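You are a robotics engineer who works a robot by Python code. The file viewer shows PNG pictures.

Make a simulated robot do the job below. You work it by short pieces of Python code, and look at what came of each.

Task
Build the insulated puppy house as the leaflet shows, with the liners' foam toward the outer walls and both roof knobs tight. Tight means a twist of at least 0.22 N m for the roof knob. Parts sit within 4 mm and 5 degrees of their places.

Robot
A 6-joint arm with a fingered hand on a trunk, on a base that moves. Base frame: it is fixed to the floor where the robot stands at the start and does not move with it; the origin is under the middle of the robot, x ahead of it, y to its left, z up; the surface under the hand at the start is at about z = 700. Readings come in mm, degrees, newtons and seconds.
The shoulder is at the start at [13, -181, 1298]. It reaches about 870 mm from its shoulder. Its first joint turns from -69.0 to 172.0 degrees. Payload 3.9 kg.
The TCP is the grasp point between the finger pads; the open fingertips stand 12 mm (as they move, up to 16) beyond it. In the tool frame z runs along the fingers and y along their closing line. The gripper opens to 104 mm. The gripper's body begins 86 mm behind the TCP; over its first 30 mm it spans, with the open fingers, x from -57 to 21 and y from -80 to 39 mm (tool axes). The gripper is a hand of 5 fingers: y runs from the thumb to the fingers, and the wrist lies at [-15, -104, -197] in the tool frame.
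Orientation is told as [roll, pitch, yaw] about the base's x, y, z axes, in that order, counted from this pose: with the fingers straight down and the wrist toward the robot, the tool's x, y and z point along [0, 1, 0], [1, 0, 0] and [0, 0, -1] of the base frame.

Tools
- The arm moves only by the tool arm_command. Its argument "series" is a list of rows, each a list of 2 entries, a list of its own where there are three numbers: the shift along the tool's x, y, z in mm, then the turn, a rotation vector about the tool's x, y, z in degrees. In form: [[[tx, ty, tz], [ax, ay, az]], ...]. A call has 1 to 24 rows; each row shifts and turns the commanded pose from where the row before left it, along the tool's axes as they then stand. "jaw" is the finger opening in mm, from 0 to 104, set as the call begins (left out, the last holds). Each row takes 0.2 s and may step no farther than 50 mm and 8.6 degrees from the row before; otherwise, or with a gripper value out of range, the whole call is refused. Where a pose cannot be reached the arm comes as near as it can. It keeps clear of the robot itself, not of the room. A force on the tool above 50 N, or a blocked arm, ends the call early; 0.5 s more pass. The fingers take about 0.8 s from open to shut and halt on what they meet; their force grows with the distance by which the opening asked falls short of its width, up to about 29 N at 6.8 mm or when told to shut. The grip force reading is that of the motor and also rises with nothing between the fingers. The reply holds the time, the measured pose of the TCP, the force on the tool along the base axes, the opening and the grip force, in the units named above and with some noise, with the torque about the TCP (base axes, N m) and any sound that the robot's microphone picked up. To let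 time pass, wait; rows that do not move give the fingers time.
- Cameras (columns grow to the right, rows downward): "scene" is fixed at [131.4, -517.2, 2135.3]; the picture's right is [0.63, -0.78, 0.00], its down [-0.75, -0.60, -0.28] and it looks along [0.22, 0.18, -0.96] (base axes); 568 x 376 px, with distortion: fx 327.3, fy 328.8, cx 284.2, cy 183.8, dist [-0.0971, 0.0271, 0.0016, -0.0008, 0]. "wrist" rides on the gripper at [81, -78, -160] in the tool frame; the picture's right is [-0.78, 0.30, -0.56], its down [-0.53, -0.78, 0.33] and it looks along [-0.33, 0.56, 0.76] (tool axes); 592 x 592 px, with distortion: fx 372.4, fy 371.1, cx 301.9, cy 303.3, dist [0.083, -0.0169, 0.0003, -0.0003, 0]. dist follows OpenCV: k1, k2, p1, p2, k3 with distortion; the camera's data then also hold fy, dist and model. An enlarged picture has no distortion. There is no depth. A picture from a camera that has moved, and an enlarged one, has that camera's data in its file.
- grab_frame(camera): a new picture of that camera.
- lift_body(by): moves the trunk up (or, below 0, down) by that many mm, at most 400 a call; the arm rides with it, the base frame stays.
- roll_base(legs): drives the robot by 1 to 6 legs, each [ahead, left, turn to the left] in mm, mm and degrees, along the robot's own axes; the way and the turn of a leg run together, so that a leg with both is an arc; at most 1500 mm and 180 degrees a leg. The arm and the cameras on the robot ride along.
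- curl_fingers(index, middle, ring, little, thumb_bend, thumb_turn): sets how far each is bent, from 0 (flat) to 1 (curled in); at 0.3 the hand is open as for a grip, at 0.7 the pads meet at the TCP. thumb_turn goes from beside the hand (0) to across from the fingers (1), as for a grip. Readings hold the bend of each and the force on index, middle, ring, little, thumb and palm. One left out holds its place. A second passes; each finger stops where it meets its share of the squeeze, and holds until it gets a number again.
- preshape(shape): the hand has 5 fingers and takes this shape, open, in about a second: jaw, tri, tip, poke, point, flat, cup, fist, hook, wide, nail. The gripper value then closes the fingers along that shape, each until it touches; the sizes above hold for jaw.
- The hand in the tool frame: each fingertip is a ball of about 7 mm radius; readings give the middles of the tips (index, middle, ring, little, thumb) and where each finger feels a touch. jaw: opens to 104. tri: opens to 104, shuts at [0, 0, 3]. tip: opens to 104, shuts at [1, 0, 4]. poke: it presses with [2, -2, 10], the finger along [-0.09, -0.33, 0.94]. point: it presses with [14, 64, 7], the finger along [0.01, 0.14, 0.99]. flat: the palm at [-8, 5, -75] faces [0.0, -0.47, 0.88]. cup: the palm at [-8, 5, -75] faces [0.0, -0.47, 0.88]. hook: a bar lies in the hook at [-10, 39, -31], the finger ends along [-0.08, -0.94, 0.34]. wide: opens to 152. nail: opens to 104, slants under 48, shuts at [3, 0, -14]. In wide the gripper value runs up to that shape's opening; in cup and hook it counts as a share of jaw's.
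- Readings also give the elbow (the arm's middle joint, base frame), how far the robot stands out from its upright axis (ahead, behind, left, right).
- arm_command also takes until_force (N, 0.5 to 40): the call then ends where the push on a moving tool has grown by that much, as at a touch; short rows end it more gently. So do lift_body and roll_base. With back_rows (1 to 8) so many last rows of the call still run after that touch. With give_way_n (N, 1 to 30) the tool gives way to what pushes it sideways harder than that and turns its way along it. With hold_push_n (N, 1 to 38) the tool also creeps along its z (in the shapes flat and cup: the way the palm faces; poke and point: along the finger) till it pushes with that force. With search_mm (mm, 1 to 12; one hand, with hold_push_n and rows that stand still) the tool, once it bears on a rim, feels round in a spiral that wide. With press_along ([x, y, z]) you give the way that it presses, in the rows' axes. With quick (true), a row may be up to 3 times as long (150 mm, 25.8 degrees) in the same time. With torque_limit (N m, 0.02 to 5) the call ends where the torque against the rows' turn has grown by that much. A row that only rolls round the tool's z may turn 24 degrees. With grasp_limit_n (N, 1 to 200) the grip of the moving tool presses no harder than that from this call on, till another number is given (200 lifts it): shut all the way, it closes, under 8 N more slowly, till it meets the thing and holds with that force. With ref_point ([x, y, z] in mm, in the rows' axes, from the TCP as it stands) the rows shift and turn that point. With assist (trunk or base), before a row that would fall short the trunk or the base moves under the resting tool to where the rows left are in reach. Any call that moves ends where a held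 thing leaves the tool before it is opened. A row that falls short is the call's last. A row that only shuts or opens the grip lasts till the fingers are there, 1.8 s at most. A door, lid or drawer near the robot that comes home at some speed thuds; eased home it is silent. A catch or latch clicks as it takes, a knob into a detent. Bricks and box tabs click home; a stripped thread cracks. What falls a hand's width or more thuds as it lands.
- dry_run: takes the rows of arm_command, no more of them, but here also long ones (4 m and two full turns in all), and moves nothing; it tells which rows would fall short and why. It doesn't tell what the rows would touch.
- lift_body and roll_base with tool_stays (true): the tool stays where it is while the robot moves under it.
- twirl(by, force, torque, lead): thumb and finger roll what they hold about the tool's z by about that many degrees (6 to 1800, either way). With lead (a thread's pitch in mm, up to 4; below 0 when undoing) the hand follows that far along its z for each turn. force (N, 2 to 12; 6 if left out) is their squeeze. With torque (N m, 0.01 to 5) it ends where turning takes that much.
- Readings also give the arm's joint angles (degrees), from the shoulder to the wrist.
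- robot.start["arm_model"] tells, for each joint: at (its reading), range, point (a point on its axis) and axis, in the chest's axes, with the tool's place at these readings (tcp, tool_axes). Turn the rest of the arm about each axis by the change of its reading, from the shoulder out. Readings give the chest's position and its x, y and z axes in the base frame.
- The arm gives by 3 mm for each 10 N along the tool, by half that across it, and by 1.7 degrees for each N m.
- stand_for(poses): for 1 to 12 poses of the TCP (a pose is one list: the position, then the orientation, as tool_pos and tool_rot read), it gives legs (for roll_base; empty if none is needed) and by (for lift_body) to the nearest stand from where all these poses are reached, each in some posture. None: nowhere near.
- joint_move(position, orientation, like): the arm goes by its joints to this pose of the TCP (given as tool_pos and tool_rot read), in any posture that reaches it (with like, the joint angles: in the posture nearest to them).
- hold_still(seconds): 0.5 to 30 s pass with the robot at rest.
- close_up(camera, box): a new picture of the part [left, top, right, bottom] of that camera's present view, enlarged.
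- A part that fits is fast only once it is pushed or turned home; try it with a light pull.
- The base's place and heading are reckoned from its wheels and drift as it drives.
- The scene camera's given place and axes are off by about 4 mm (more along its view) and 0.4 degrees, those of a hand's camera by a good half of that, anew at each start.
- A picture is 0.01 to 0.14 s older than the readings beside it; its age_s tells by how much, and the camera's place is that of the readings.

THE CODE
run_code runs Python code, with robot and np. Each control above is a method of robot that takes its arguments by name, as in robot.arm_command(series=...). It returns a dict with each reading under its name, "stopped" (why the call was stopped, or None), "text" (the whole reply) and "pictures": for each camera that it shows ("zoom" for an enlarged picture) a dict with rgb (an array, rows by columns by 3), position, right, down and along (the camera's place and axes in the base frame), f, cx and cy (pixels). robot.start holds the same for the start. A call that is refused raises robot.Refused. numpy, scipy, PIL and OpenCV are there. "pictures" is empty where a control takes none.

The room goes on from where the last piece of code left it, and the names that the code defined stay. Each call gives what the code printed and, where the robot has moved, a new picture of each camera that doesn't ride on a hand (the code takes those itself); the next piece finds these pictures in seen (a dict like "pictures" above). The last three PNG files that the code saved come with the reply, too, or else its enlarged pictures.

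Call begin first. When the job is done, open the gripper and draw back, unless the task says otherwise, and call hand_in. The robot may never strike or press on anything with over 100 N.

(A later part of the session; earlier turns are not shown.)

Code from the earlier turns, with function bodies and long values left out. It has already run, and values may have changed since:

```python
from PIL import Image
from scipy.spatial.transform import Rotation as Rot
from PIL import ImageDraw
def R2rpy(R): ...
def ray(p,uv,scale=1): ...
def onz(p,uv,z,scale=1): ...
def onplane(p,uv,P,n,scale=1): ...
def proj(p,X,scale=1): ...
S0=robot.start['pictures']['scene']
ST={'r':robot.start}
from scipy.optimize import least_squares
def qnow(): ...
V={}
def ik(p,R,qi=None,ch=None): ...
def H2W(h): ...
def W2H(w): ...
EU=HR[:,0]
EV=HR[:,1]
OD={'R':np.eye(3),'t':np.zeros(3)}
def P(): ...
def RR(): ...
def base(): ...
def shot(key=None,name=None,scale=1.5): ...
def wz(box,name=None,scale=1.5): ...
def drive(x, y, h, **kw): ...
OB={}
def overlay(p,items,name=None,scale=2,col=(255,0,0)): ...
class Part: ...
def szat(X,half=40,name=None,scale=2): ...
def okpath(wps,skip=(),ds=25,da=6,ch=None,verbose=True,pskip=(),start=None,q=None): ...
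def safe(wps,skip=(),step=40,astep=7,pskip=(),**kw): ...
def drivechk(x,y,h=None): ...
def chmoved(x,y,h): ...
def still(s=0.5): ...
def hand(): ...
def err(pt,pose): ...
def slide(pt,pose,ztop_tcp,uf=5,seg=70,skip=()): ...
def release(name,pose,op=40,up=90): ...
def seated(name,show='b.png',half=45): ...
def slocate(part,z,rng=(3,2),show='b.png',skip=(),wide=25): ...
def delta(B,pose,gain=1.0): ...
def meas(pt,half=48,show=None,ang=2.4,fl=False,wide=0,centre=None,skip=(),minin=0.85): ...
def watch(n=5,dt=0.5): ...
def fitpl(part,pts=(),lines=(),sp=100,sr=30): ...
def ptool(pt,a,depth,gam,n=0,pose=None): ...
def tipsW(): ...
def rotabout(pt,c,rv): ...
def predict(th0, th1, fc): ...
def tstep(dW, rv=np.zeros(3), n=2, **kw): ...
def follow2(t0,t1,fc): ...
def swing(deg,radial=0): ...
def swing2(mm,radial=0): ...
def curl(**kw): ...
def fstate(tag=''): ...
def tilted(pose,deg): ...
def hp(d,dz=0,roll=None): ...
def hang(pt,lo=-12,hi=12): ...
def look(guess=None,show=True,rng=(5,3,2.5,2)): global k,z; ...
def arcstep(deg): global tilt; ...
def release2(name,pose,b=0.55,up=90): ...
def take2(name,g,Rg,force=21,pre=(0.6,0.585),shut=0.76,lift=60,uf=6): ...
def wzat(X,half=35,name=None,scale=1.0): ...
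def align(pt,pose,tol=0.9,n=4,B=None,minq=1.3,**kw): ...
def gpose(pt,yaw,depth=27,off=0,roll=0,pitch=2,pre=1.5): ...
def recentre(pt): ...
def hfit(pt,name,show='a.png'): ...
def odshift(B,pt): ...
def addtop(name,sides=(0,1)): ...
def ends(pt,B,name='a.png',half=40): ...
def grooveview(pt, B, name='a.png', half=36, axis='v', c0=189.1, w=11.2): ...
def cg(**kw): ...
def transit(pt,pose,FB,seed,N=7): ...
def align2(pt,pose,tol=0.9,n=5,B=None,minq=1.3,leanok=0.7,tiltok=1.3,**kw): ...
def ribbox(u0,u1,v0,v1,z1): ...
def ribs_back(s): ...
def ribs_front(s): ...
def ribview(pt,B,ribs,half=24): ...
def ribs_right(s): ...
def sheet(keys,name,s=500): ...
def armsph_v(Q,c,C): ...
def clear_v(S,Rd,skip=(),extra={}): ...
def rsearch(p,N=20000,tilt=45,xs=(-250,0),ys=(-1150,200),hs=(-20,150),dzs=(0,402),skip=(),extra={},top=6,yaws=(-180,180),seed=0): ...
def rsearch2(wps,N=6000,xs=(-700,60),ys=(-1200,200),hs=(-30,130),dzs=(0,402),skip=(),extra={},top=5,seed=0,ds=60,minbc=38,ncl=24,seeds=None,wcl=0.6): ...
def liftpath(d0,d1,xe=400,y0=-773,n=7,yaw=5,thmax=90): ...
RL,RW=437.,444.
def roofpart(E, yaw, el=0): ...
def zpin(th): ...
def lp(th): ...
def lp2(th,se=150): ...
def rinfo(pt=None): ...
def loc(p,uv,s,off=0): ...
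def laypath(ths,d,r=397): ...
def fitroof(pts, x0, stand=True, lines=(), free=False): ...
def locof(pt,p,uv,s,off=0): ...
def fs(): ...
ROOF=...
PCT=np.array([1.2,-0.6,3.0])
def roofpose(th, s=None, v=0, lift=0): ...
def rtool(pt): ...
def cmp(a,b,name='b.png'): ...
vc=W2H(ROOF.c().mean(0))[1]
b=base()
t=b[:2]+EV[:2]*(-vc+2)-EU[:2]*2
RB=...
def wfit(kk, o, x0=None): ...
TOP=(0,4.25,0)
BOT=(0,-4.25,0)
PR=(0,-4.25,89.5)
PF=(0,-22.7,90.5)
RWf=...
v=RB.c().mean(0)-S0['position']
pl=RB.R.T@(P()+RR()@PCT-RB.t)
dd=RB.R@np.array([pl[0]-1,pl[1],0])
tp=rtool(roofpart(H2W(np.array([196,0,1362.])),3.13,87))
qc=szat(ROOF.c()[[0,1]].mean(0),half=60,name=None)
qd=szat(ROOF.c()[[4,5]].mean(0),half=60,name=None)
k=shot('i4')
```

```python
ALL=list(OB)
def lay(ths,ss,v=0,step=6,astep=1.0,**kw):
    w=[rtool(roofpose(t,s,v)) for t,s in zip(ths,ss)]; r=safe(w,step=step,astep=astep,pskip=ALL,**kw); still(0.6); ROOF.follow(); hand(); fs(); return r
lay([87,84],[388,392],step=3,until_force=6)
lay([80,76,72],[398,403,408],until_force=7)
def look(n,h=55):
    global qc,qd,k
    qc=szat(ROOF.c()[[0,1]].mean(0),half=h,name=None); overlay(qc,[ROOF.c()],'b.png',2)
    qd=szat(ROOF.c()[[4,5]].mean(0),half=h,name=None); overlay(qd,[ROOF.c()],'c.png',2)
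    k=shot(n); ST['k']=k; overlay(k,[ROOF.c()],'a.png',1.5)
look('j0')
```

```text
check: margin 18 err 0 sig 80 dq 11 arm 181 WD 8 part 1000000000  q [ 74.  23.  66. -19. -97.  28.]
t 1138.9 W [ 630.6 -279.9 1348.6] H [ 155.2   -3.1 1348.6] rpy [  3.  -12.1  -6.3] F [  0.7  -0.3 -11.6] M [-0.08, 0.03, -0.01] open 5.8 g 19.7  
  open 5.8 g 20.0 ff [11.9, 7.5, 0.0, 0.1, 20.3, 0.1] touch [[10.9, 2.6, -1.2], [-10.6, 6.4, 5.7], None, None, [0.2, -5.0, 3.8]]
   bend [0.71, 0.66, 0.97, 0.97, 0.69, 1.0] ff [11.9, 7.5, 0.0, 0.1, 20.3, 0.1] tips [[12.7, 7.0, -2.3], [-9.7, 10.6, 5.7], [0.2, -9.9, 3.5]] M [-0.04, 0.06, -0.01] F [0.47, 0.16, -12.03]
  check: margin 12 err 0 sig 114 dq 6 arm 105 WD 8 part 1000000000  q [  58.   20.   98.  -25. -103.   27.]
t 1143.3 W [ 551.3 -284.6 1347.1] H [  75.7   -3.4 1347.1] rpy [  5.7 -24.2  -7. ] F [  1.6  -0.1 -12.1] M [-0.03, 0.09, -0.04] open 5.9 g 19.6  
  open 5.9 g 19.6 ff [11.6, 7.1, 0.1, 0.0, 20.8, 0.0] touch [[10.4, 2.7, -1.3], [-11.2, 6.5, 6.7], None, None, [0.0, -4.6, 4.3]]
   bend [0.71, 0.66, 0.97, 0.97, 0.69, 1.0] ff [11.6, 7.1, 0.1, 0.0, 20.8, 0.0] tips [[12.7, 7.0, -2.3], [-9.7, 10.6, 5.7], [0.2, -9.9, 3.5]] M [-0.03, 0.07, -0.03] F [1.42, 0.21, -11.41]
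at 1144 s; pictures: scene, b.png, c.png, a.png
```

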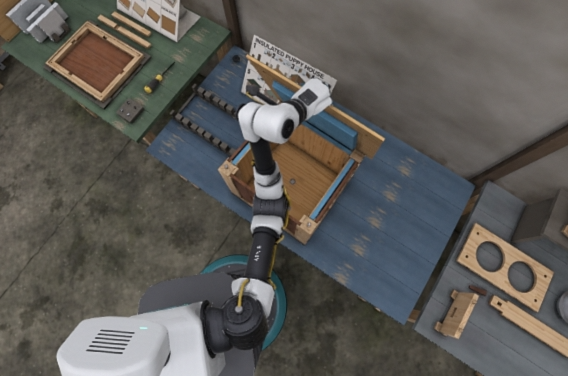

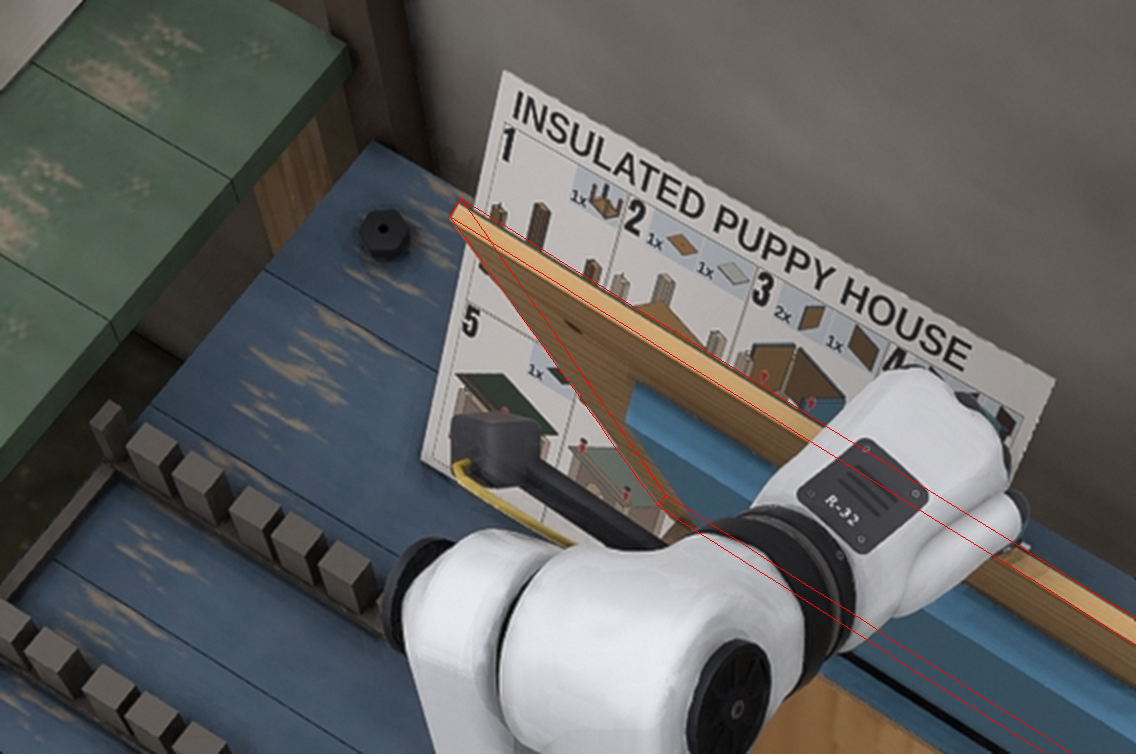

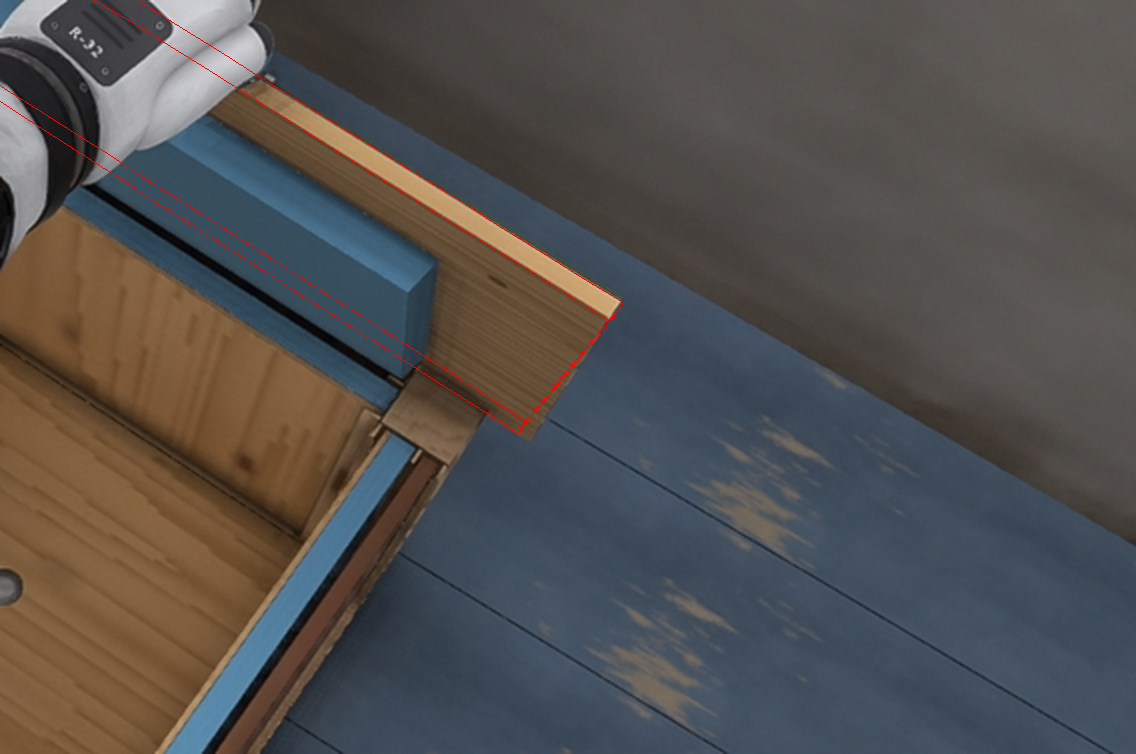

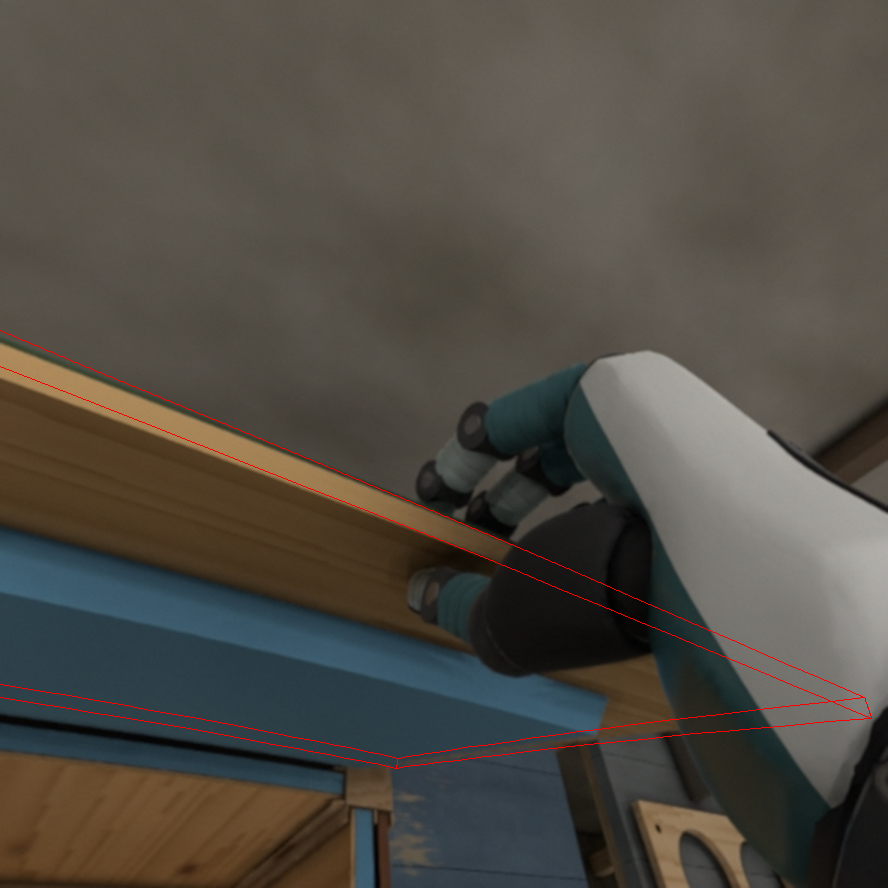

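```python
print(W2H(onplane(qd,(529,441),ROOF.t-ROOF.R[:,1]*4.25,ROOF.R[:,1],2)),W2H(ROOF.c()[4]))
lay([76,80,84,87],[403,400,396,394])
tp=rtool(roofpose(87,394,0,8)); safe([tp],step=3,pskip=ALL,quiet=True)
safe([rtool(roofpose(87,394,7.5,8))],step=2,pskip=ALL); still(0.8)
lay([87,84],[394,397],v=7.5,step=3,until_force=6)
lay([80,76,72],[401,405,408],v=7.5,until_force=7)
look('j1')
qe=szat(ROOF.c()[4],half=20,name='b.png')
```

```text
[ 199.8 -228.4  946.4] [ 199.3 -220.4  948.1]
  check: margin 11 err 0 sig 96 dq 11 arm 105 WD 8 part 1000000000  q [ 80.  23.  55. -19. -94.  27.]
t 1148.2 W [ 649.2 -277.2 1350.9] H [ 173.9   -1.4 1350.9] rpy [ 2.3 -9.8 -5.7] F [ -0.3   0.1 -11.5] M [-0.02, 0.04, -0.05] open 5.9 g 19.5  
  open 5.9 g 19.9 ff [11.8, 7.4, 0.1, 0.1, 20.1, 0.1] touch [[10.8, 2.7, -1.2], [-11.1, 5.7, 5.4], None, None, [0.0, -4.9, 4.0]]
   bend [0.71, 0.66, 0.97, 0.97, 0.69, 1.0] ff [11.8, 7.4, 0.1, 0.1, 20.1, 0.1] tips [[12.7, 7.0, -2.3], [-9.7, 10.6, 5.7], [-0.8, -9.9, 2.6]] M [0.0, 0.06, 0.01] F [0.24, 0.06, -11.86]
  check: margin 21 err 0 sig 89 dq 4 arm 209 studR 8 part 1000000000  q [ 81.  23.  52. -19. -92.  28.]
  check: margin 23 err 0 sig 87 dq 1 arm 216 studR 8 part 1000000000  q [ 82.  23.  50. -20. -91.  28.]
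t 1151.4 W [ 656.7 -270.3 1352.9] H [ 181.7    5.1 1352.9] rpy [ 2.4 -9.7 -5.9] F [  0.2  -0.9 -11.1] M [0.02, 0.06, 0.0] open 5.9 g 19.9  
  check: margin 18 err 0 sig 88 dq 11 arm 187 WD 8 part 1000000000  q [ 75.  22.  65. -20. -97.  28.]
t 1154.6 W [ 629.6 -271.  1351.7] H [ 154.6    5.8 1351.7] rpy [  3.3 -12.1  -6.2] F [  1.   -0.6 -12.4] M [-0.02, 0.09, -0.04] open 5.9 g 19.9  
  open 5.9 g 19.3 ff [12.2, 7.0, 0.1, 0.0, 20.0, 0.0] touch [[11.2, 2.9, -1.1], [-11.5, 5.7, 6.0], None, None, [-0.4, -4.9, 4.7]]
   bend [0.71, 0.66, 0.97, 0.97, 0.69, 1.0] ff [12.2, 7.0, 0.1, 0.0, 20.0, 0.0] tips [[12.7, 7.0, -2.3], [-9.7, 10.6, 5.7], [-0.8, -9.9, 2.6]] M [-0.03, 0.05, -0.04] F [0.11, 0.23, -11.63]
  check: margin 12 err 0 sig 113 dq 7 arm 106 WD 8 part 1000000000  q [  58.   19.   97.  -27. -103.   27.]
t 1158.9 W [ 548.9 -277.3 1348.5] H [  73.8    3.9 1348.5] rpy [  5.1 -24.6  -6.7] F [  1.   -0.1 -11. ] M [-0.01, 0.1, -0.04] open 6.2 g 19.6  
  open 6.2 g 20.1 ff [12.2, 6.7, 0.0, 0.1, 21.0, 0.1] touch [[10.6, 3.1, -1.3], [-10.8, 6.1, 6.4], None, None, [-0.1, -5.3, 4.8]]
   bend [0.71, 0.66, 0.97, 0.97, 0.69, 1.0] ff [12.2, 6.7, 0.0, 0.1, 21.0, 0.1] tips [[12.7, 7.0, -2.3], [-9.7, 10.6, 5.7], [-0.8, -9.9, 2.6]] M [-0.01, 0.06, -0.03] F [1.65, -0.04, -11.45]
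at 1160 s; pictures: scene, c.png, a.png, b.png
```

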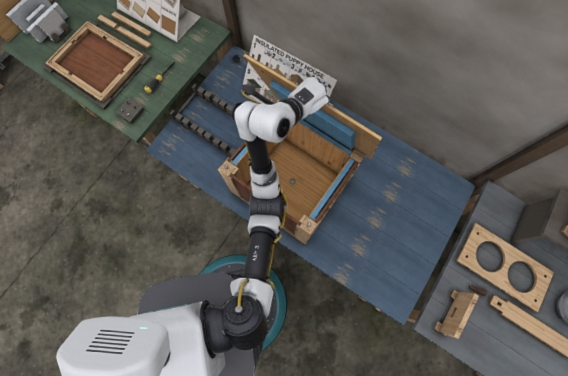

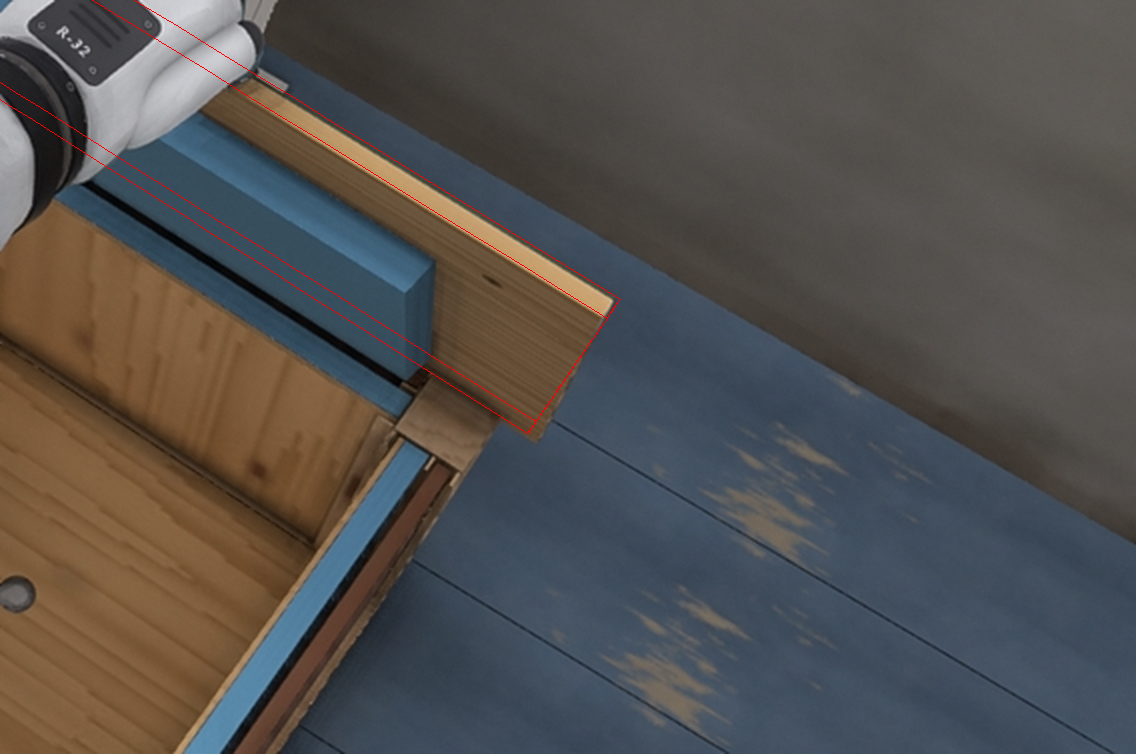

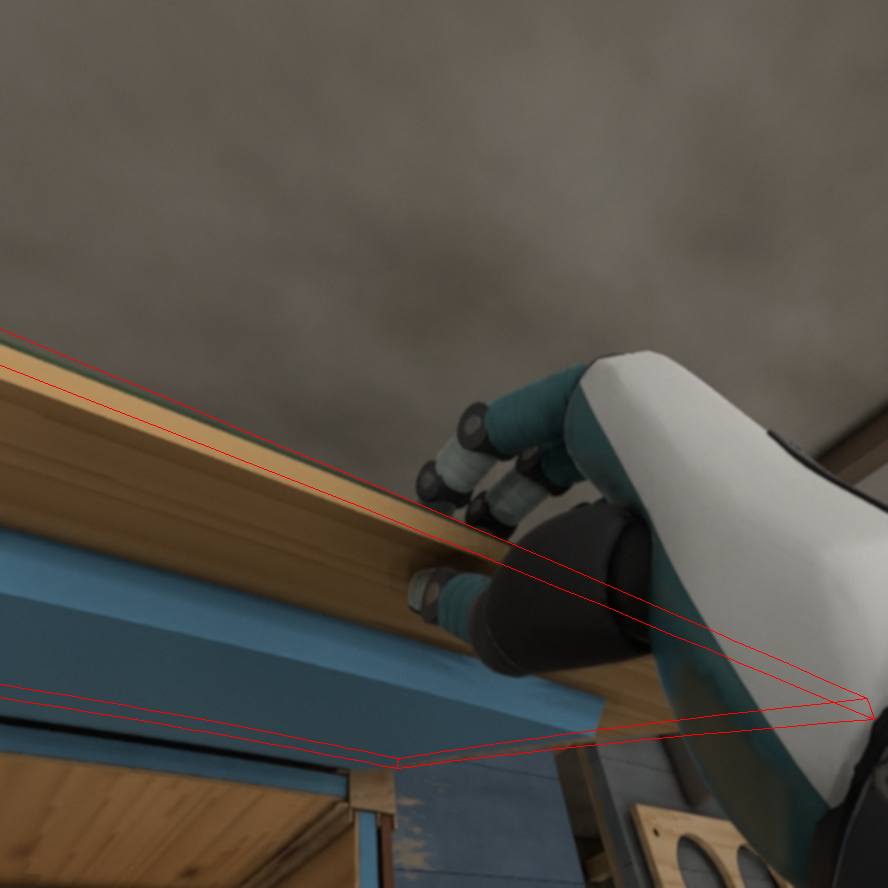

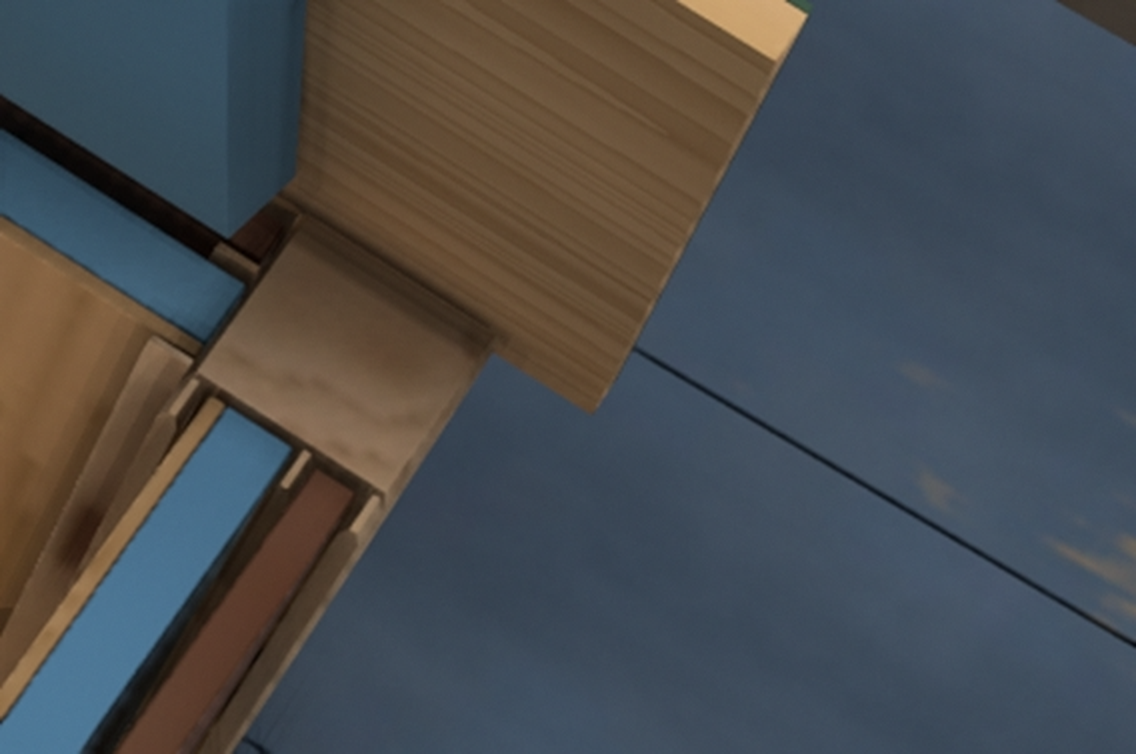

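```python
pl=lambda p,uv,s=2: W2H(onplane(p,uv,ROOF.t-ROOF.R[:,1]*4.25,ROOF.R[:,1],s))
print('corner',pl(qe,(592,412)),'edge',pl(qe,(625,352)),pl(qe,(776,60)),'post',W2H(onz(qe,(497,327),978,2)),W2H(onz(qe,(301,217),978,2)),'plug root',pl(qe,(296,178)))
b=base()
for dx in (-100,-130,-160):
    ch=chmoved(b[0]+dx,b[1],b[2]); q0,e=ik(P(),RR(),qnow(),ch); print(dx,q0,e); okpath([rtool(roofpose(t,413,7.5)) for t in (60,45,30,20,8)],ch=ch,q=q0,pskip=ALL)
```

```text
corner [ 203.6 -223.6  940.1] edge [ 169.9 -221.5 1042.8] [  64.3 -213.7 1364.8] post [ 190.5 -197.9  978. ] [ 187.8 -152.6  978. ] plug root [ 183.4 -148.5 1001.4]
-100 [ 66.3  24.1  73.1 -21.4 -86.7  30.7] 0.006448876544167258
  check: margin 25 err 0 sig 125 dq 11 arm 45 WD 29 part 1000000000  q [ -10.    8.   83. -129.  -72.  139.]
-130 [ 70.2  24.7  63.7 -21.4 -80.6  31.2] 6.496874313402322e-05
  check: margin 30 err 0 sig 110 dq 11 arm 45 WD 29 part 1000000000  q [  -7.   11.   79. -127.  -72.  140.]
-160 [ 75.4  25.1  52.3 -22.4 -73.6  31.9] 0.0008774766276930422
  check: margin 31 err 0 sig 90 dq 12 arm 45 WD 29 part 1000000000  q [  -3.   14.   75. -125.  -71.  141.]
at 1160 s; pictures: none, as the robot has not moved
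```

```python
lay([68,65],[410,412],v=7.5,until_force=7)
b=base(); drive(b[0]-135,b[1],b[2],tool_stays=True); ROOF.follow(); still(0.8); hand(); fs()
look('j2')
```

```text
check: margin 12 err 0 sig 151 dq 5 arm 69 WD 8 part 1000000000  q [  50.   14.  110.  -34. -101.   26.]
t 1161.8 W [ 502.7 -277.6 1332.1] H [  27.6    6.2 1332.1] rpy [  6.6 -31.4  -6.9] F [  2.2   0.7 -11.4] M [-0.01, 0.07, -0.05] open 6.2 g 19.9  
  open 6.2 g 19.6 ff [11.9, 6.5, 0.0, 0.0, 21.1, 0.0] touch [[11.5, 3.4, -1.2], [-11.6, 4.5, 5.6], None, None, [-0.7, -5.1, 3.7]]
   bend [0.71, 0.66, 0.97, 0.97, 0.69, 1.0] ff [11.9, 6.5, 0.0, 0.0, 21.1, 0.0] tips [[12.7, 7.0, -2.3], [-10.2, 8.8, 6.0], [-0.8, -9.9, 2.6]] M [-0.03, 0.07, -0.07] F [2.27, 0.43, -10.76]
t 1165.7 W [ 504.  -278.2 1330.9] H [  28.8    5.5 1330.9] rpy [  6.6 -31.3  -6.9] F [  2.1   0.2 -10.1] M [-0.01, 0.11, -0.05] open 6.2 g 19.6  
base [-281.5 -399.4   50.8] stands out [622.0, 305.0, 284.0, 569.0]
  open 6.2 g 19.8 ff [12.1, 6.5, 0.0, 0.0, 21.2, 0.1] touch [[10.9, 2.7, -0.6], [-11.4, 4.8, 6.3], None, None, [0.7, -5.1, 4.0]]
   bend [0.71, 0.66, 0.97, 0.97, 0.69, 1.0] ff [12.1, 6.5, 0.0, 0.0, 21.2, 0.1] tips [[12.7, 7.0, -2.3], [-10.2, 8.8, 6.0], [-0.8, -9.9, 2.6]] M [-0.02, 0.09, -0.03] F [2.31, -0.02, -10.96]
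at 1167 s; pictures: scene, b.png, c.png, a.png
```

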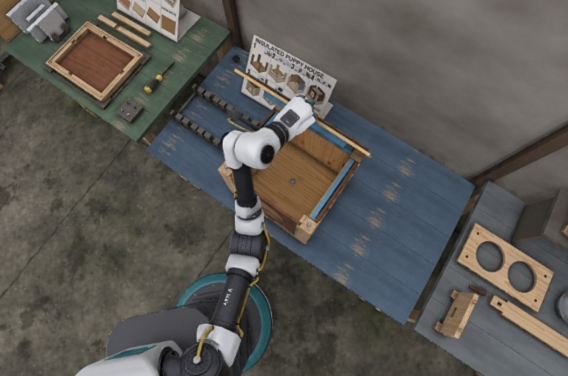

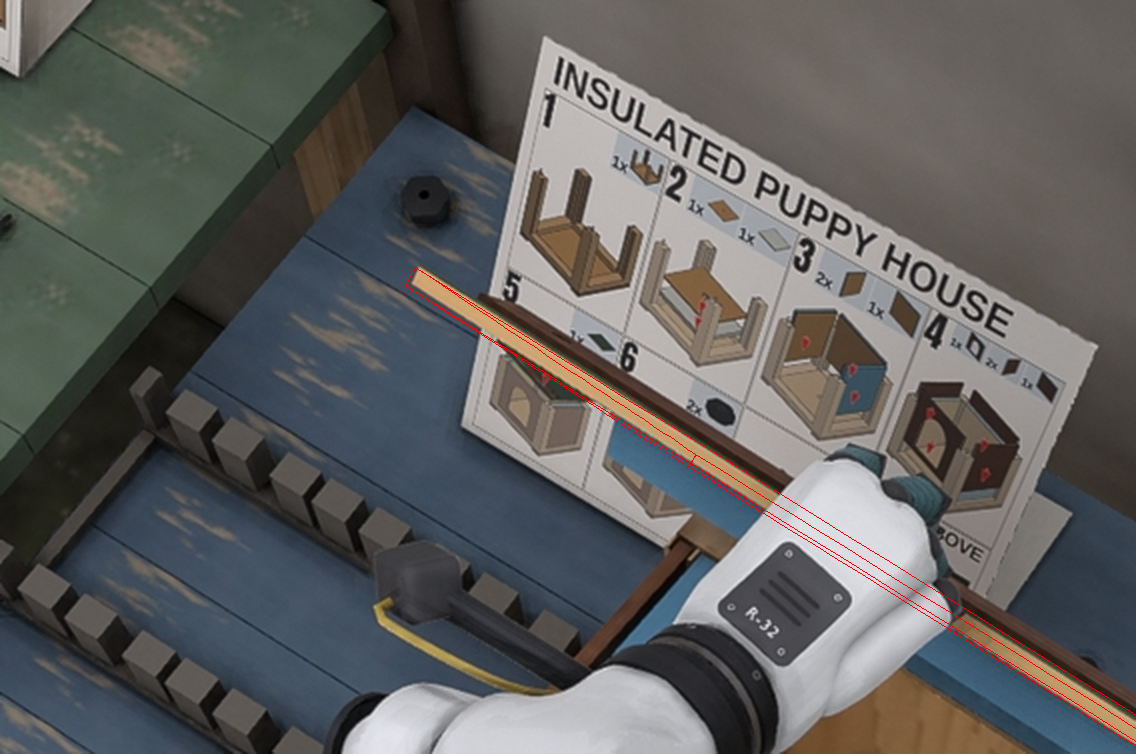

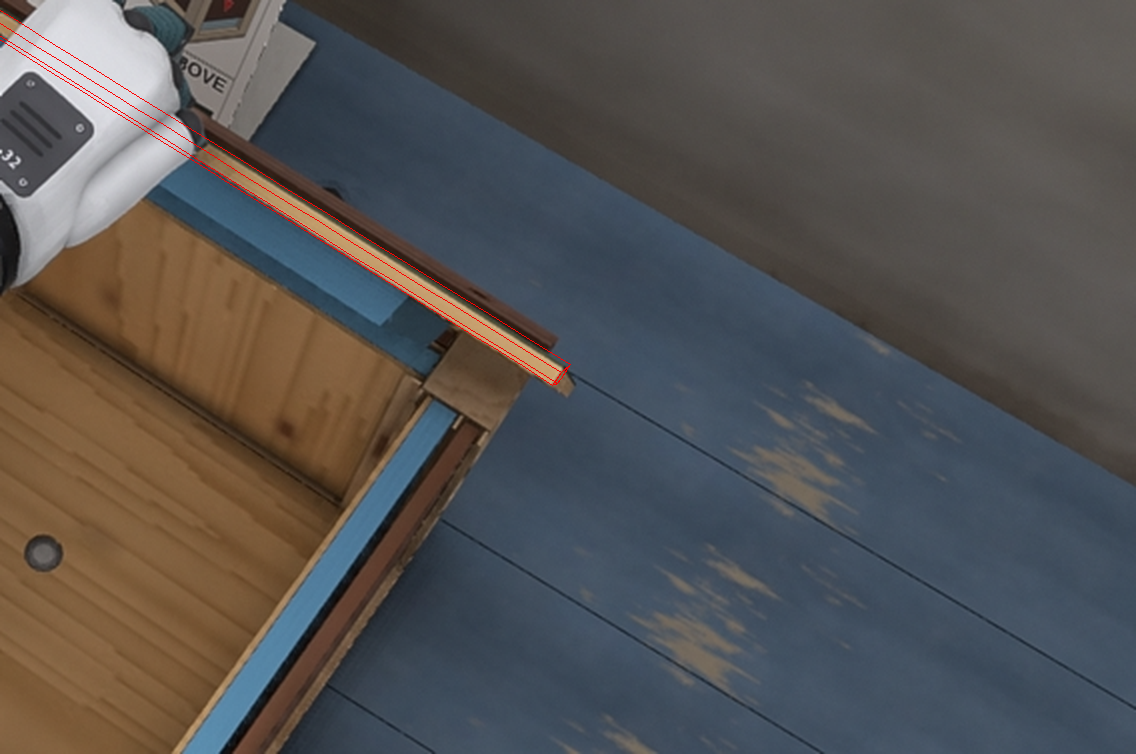

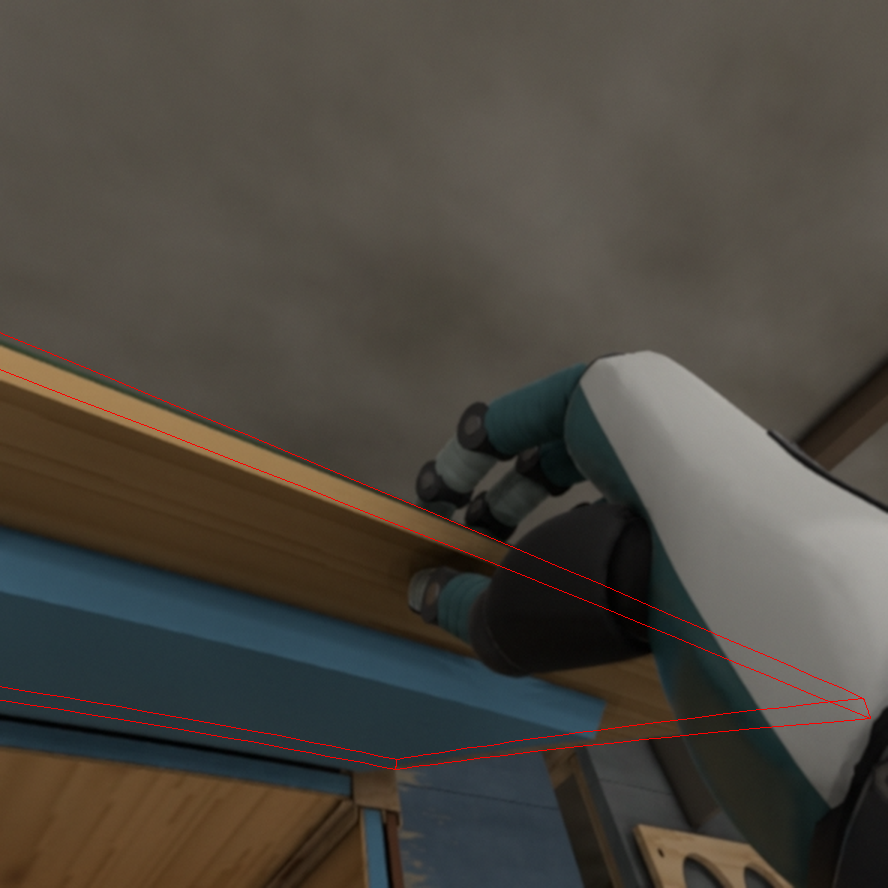

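```python
lay([60,55,50,45],[413]*4,v=7.5,until_force=7,step=7,astep=1.2)
k=shot('j3')
lay([40,36,32],[413]*3,v=7.5,until_force=7,step=7,astep=1.2)
look('j4',45)
```

```text
check: margin 31 err 0 sig 139 dq 6 arm 129 postFR 8 part 1000000000  q [ 23.  18. 113. -45. -71.  49.]
t 1172.4 W [ 389.8 -284.2 1259. ] H [ -85.5    5.8 1259. ] rpy [ 12.6 -50.5 -11.4] F [ 3.3 -0.4 -9.4] M [0.0, 0.07, -0.03] open 6.2 g 19.6  
  open 6.2 g 19.6 ff [11.1, 6.4, 0.0, 0.0, 21.9, 0.1] touch [[11.5, 2.4, -1.3], [-10.6, 5.0, 5.8], None, None, [0.2, -4.8, 3.9]]
   bend [0.72, 0.66, 0.97, 0.97, 0.69, 1.0] ff [11.1, 6.4, 0.0, 0.0, 21.9, 0.1] tips [[11.6, 6.2, -0.6], [-10.2, 8.8, 6.0], [-0.8, -9.9, 2.6]] M [0.01, 0.08, -0.04] F [2.93, -0.05, -9.14]
  check: margin 30 err 0 sig 136 dq 6 arm 132 WD 29 part 1000000000  q [  4.  13. 112. -73. -56.  77.]
t 1176.9 W [ 335.2 -286.3 1190.6] H [-140.1    6.7 1190.6] rpy [ 19.2 -63.4 -16.8] F [ 1.8 -0.3 -7.1] M [0.03, 0.07, -0.01] open 6.3 g 20.5  
  open 6.3 g 19.8 ff [11.6, 6.4, 0.1, 0.0, 22.7, 0.0] touch [[10.8, 2.4, -0.3], [-11.1, 5.5, 5.8], None, None, [-0.6, -5.7, 4.1]]
   bend [0.72, 0.67, 0.97, 0.97, 0.69, 1.0] ff [11.6, 6.4, 0.1, 0.0, 22.7, 0.0] tips [[11.6, 6.2, -0.6], [-10.2, 8.8, 6.0], [-0.8, -9.9, 2.6]] M [0.05, 0.09, -0.04] F [1.81, -0.2, -6.85]
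at 1178 s; pictures: scene, b.png, c.png, a.png
```

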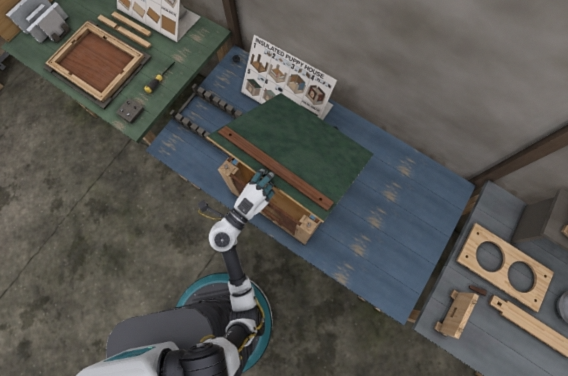

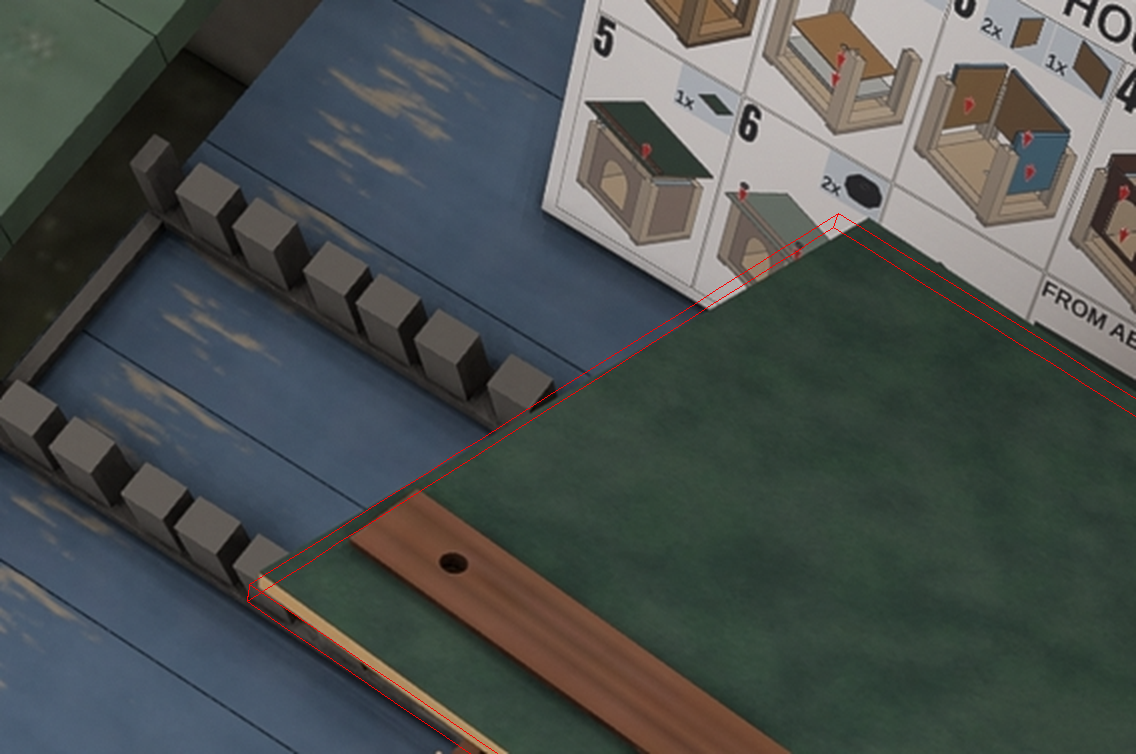

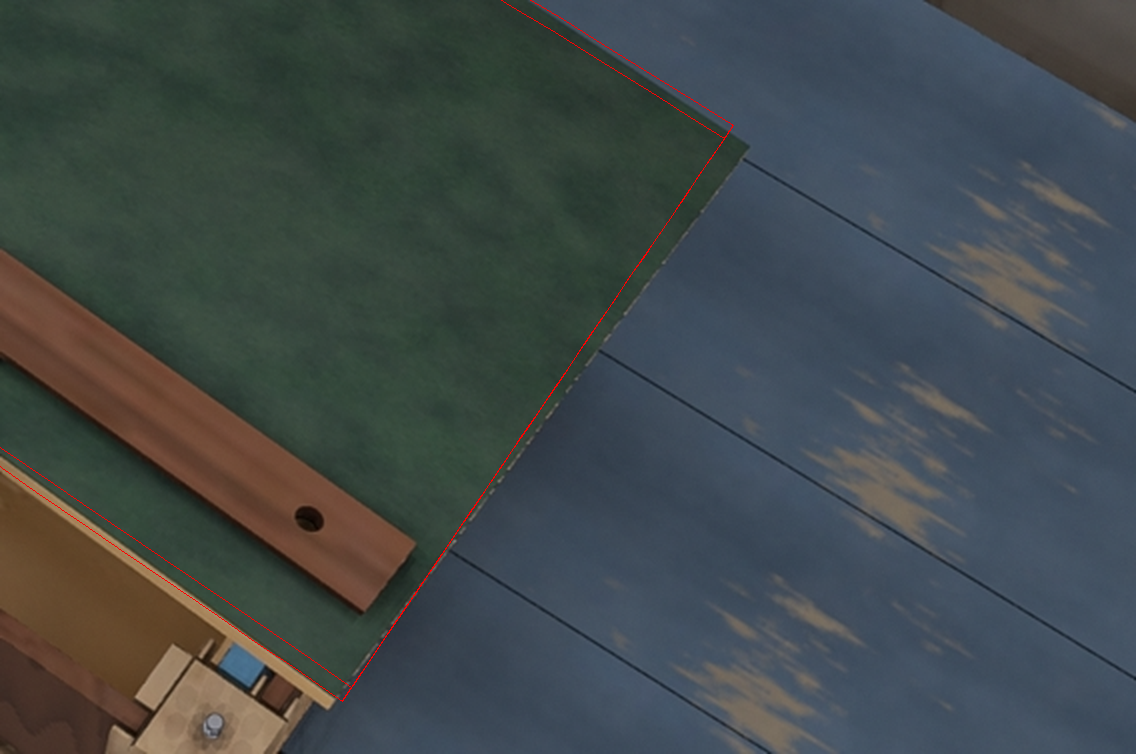

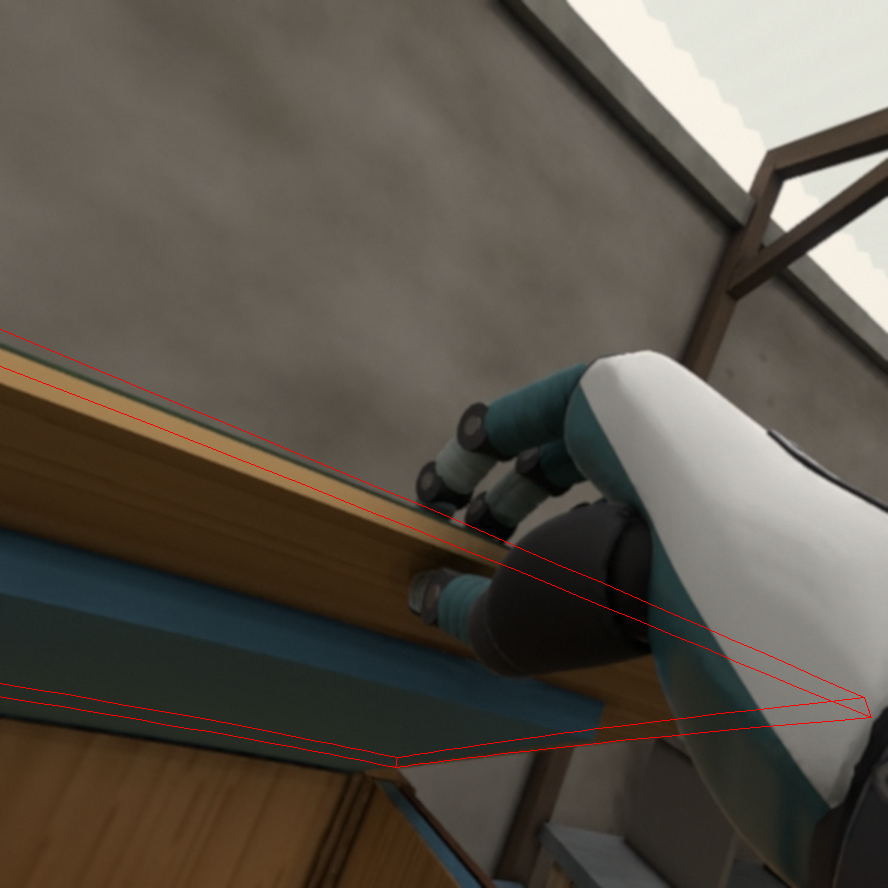

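```python
HL=(-176.1,11.75,59.);HRr=(176.1,11.75,59.)
def fitlay(pts):
    # x: s (front edge to pivot), v of front middle, elevation, in-plane turn (deg; + = rear to the left)
    RS=[(*ray(p,uv,s),l) for p,uv,s,l in pts]
    def pose(x):
        pt=roofpose(x[2],x[0],x[1]); E_=pt.t+pt.R[:,2]*RL; R=Rot.from_rotvec(pt.R[:,1]*np.radians(x[3])).as_matrix()@pt.R; return R,E_
    def f(x):
        R,E_=pose(x); return np.concatenate([np.cross(E_+R@np.array([l[0],l[1],-l[2]])-o,d/np.linalg.norm(d)) for o,d,l in RS])
    s=least_squares(f,np.array([413,0,25,0.])); R,E_=pose(s.x); print('  s %.1f v %.1f elev %.1f turn %.2f'%tuple(s.x),'res',np.abs(s.fun).reshape(-1,3).max(1).round(1)); pt=Part(ROOF.loc,R,E_-R[:,2]*RL)
    print('  rear v %.1f'%W2H(pt.t)[1]); return pt,s.x
RB,xx=fitlay([(qc,(261,572),2,(-222,4.25,0)),(qc,(868,217),2,(-222,4.25,RL)),(qc,(453,563),2,HL),(qd,(750,146),2,(222,4.25,RL)),(qd,(331,708),2,(222,-4.25,0)),(qd,(309,519),2,HRr)]); rinfo(RB)
print('studR',W2H(onz(qd,(213,722),1057,2)))
qe=szat(P()+[15,0,0],half=18,name='b.png'); z=wz([230,300,370,440],'a.png',1.5)
```

```text
s 410.1 v 11.6 elev 31.8 turn -1.61 res [0.4 0.8 0.8 0.3 1.4 1.4]
  rear v -0.8
  roof yaw 1.8 (house 3.1) side tilt(right up) 0.9 elev 31.8 pinch local a 2.9 n 2.4 depth 21.1
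studR [-166.6 -175.3 1057. ]
at 1178 s; pictures: b.png, a.png
```

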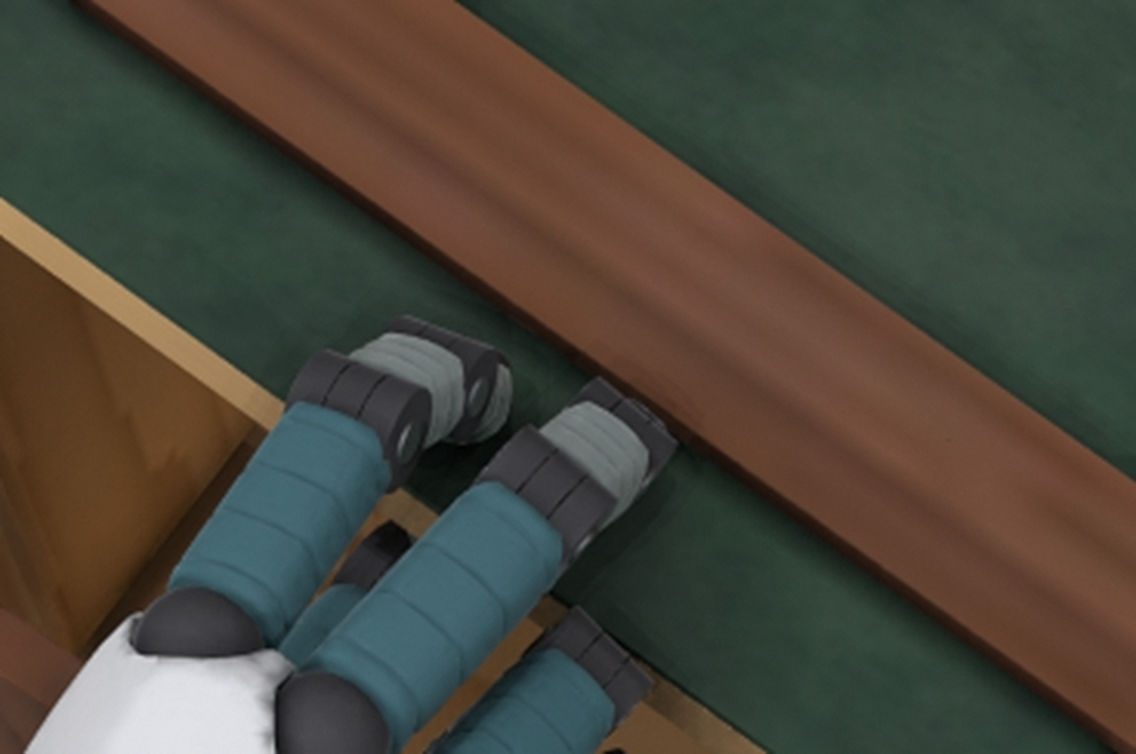

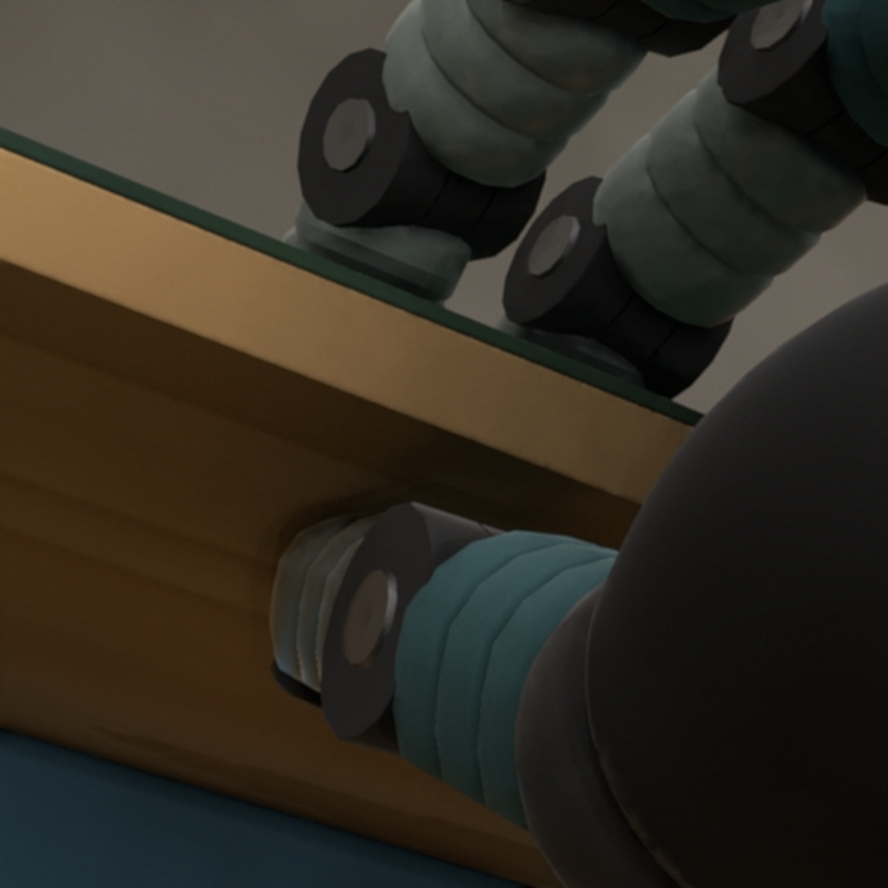

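```python
ROOF.R,ROOF.t=RB.R,RB.t; ROOF.attach()
lay([30],[419.5],v=0.5,step=3,astep=0.5,until_force=7)
lay([26,22,19],[419.5]*3,v=0.5,step=6,until_force=7)
def look2(n):
    global qc,qd,qe,qf,k
    C=ROOF.c(); hl=ROOF.t+ROOF.R@np.array([-176,12,RL-59]); hr=ROOF.t+ROOF.R@np.array([176,12,RL-59])
    qc=szat(hl,half=16);qd=szat(hr,half=16);qe=szat(C[2],half=16);qf=szat(C[6],half=16)
    W=Image.new('RGB',(1136,752))
    for i,p in enumerate((qc,qd,qe,qf)):
        im=Image.fromarray(p['rgb']); Dr=ImageDraw.Draw(im)
        for X in (hl,hr,C[2],C[6],C[3],C[7]): u=proj(p,X)[0]; Dr.ellipse([u[0]-1.5,u[1]-1.5,u[0]+1.5,u[1]+1.5],fill=(255,0,0))
        W.paste(im,(568*(i%2),376*(i//2)))
    W.save('b.png'); k=shot(n); ST['k']=k; overlay(k,[ROOF.c()],'a.png',1.5)
look2('j5')
```

```text
check: margin 30 err 0 sig 133 dq 6 arm 127 WD 29 part 1000000000  q [ -1.  15. 114. -75. -55.  82.]
t 1179.5 W [ 322.9 -299.2 1182.3] H [-153.1   -5.5 1182.3] rpy [ 22.2 -64.9 -18. ] F [ 3.   0.6 -7.5] M [0.04, 0.09, -0.02] open 6.3 g 19.8  
  open 6.3 g 19.9 ff [11.4, 6.2, 0.1, 0.0, 22.9, 0.0] touch [[11.1, 2.0, -1.0], [-10.7, 4.9, 5.3], None, None, [0.5, -5.8, 4.1]]
   bend [0.72, 0.67, 0.97, 0.97, 0.69, 1.0] ff [11.4, 6.2, 0.1, 0.0, 22.9, 0.0] tips [[11.6, 6.2, -0.6], [-10.2, 8.8, 6.0], [-0.8, -9.9, 2.6]] M [-0.01, 0.12, -0.05] F [2.96, 0.65, -7.83]
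  check: margin 30 err 0 sig 133 dq 9 arm 69 WD 29 part 1000000000  q [ -10.   14.  102. -104.  -57.  115.]
t 1183.6 W [ 286.5 -298.5 1116.4] H [-189.5   -2.8 1116.4] rpy [ 37.3 -74.4 -32.4] F [ 1.5  0.7 -7. ] M [0.03, 0.12, -0.06] open 6.3 g 20.6  
  open 6.3 g 20.8 ff [11.3, 6.2, 0.0, 0.1, 23.3, 0.0] touch [[11.1, 2.1, -1.9], [-10.6, 3.6, 5.7], None, None, [-0.5, -6.2, 3.7]]
   bend [0.72, 0.67, 0.97, 0.97, 0.69, 1.0] ff [11.3, 6.2, 0.0, 0.1, 23.3, 0.0] tips [[10.9, 6.6, -1.4], [-10.2, 8.8, 6.0], [-0.8, -11.5, 2.9]] M [0.02, 0.08, -0.01] F [2.09, -0.1, -6.98]
at 1184 s; pictures: scene, b.png, a.png
```

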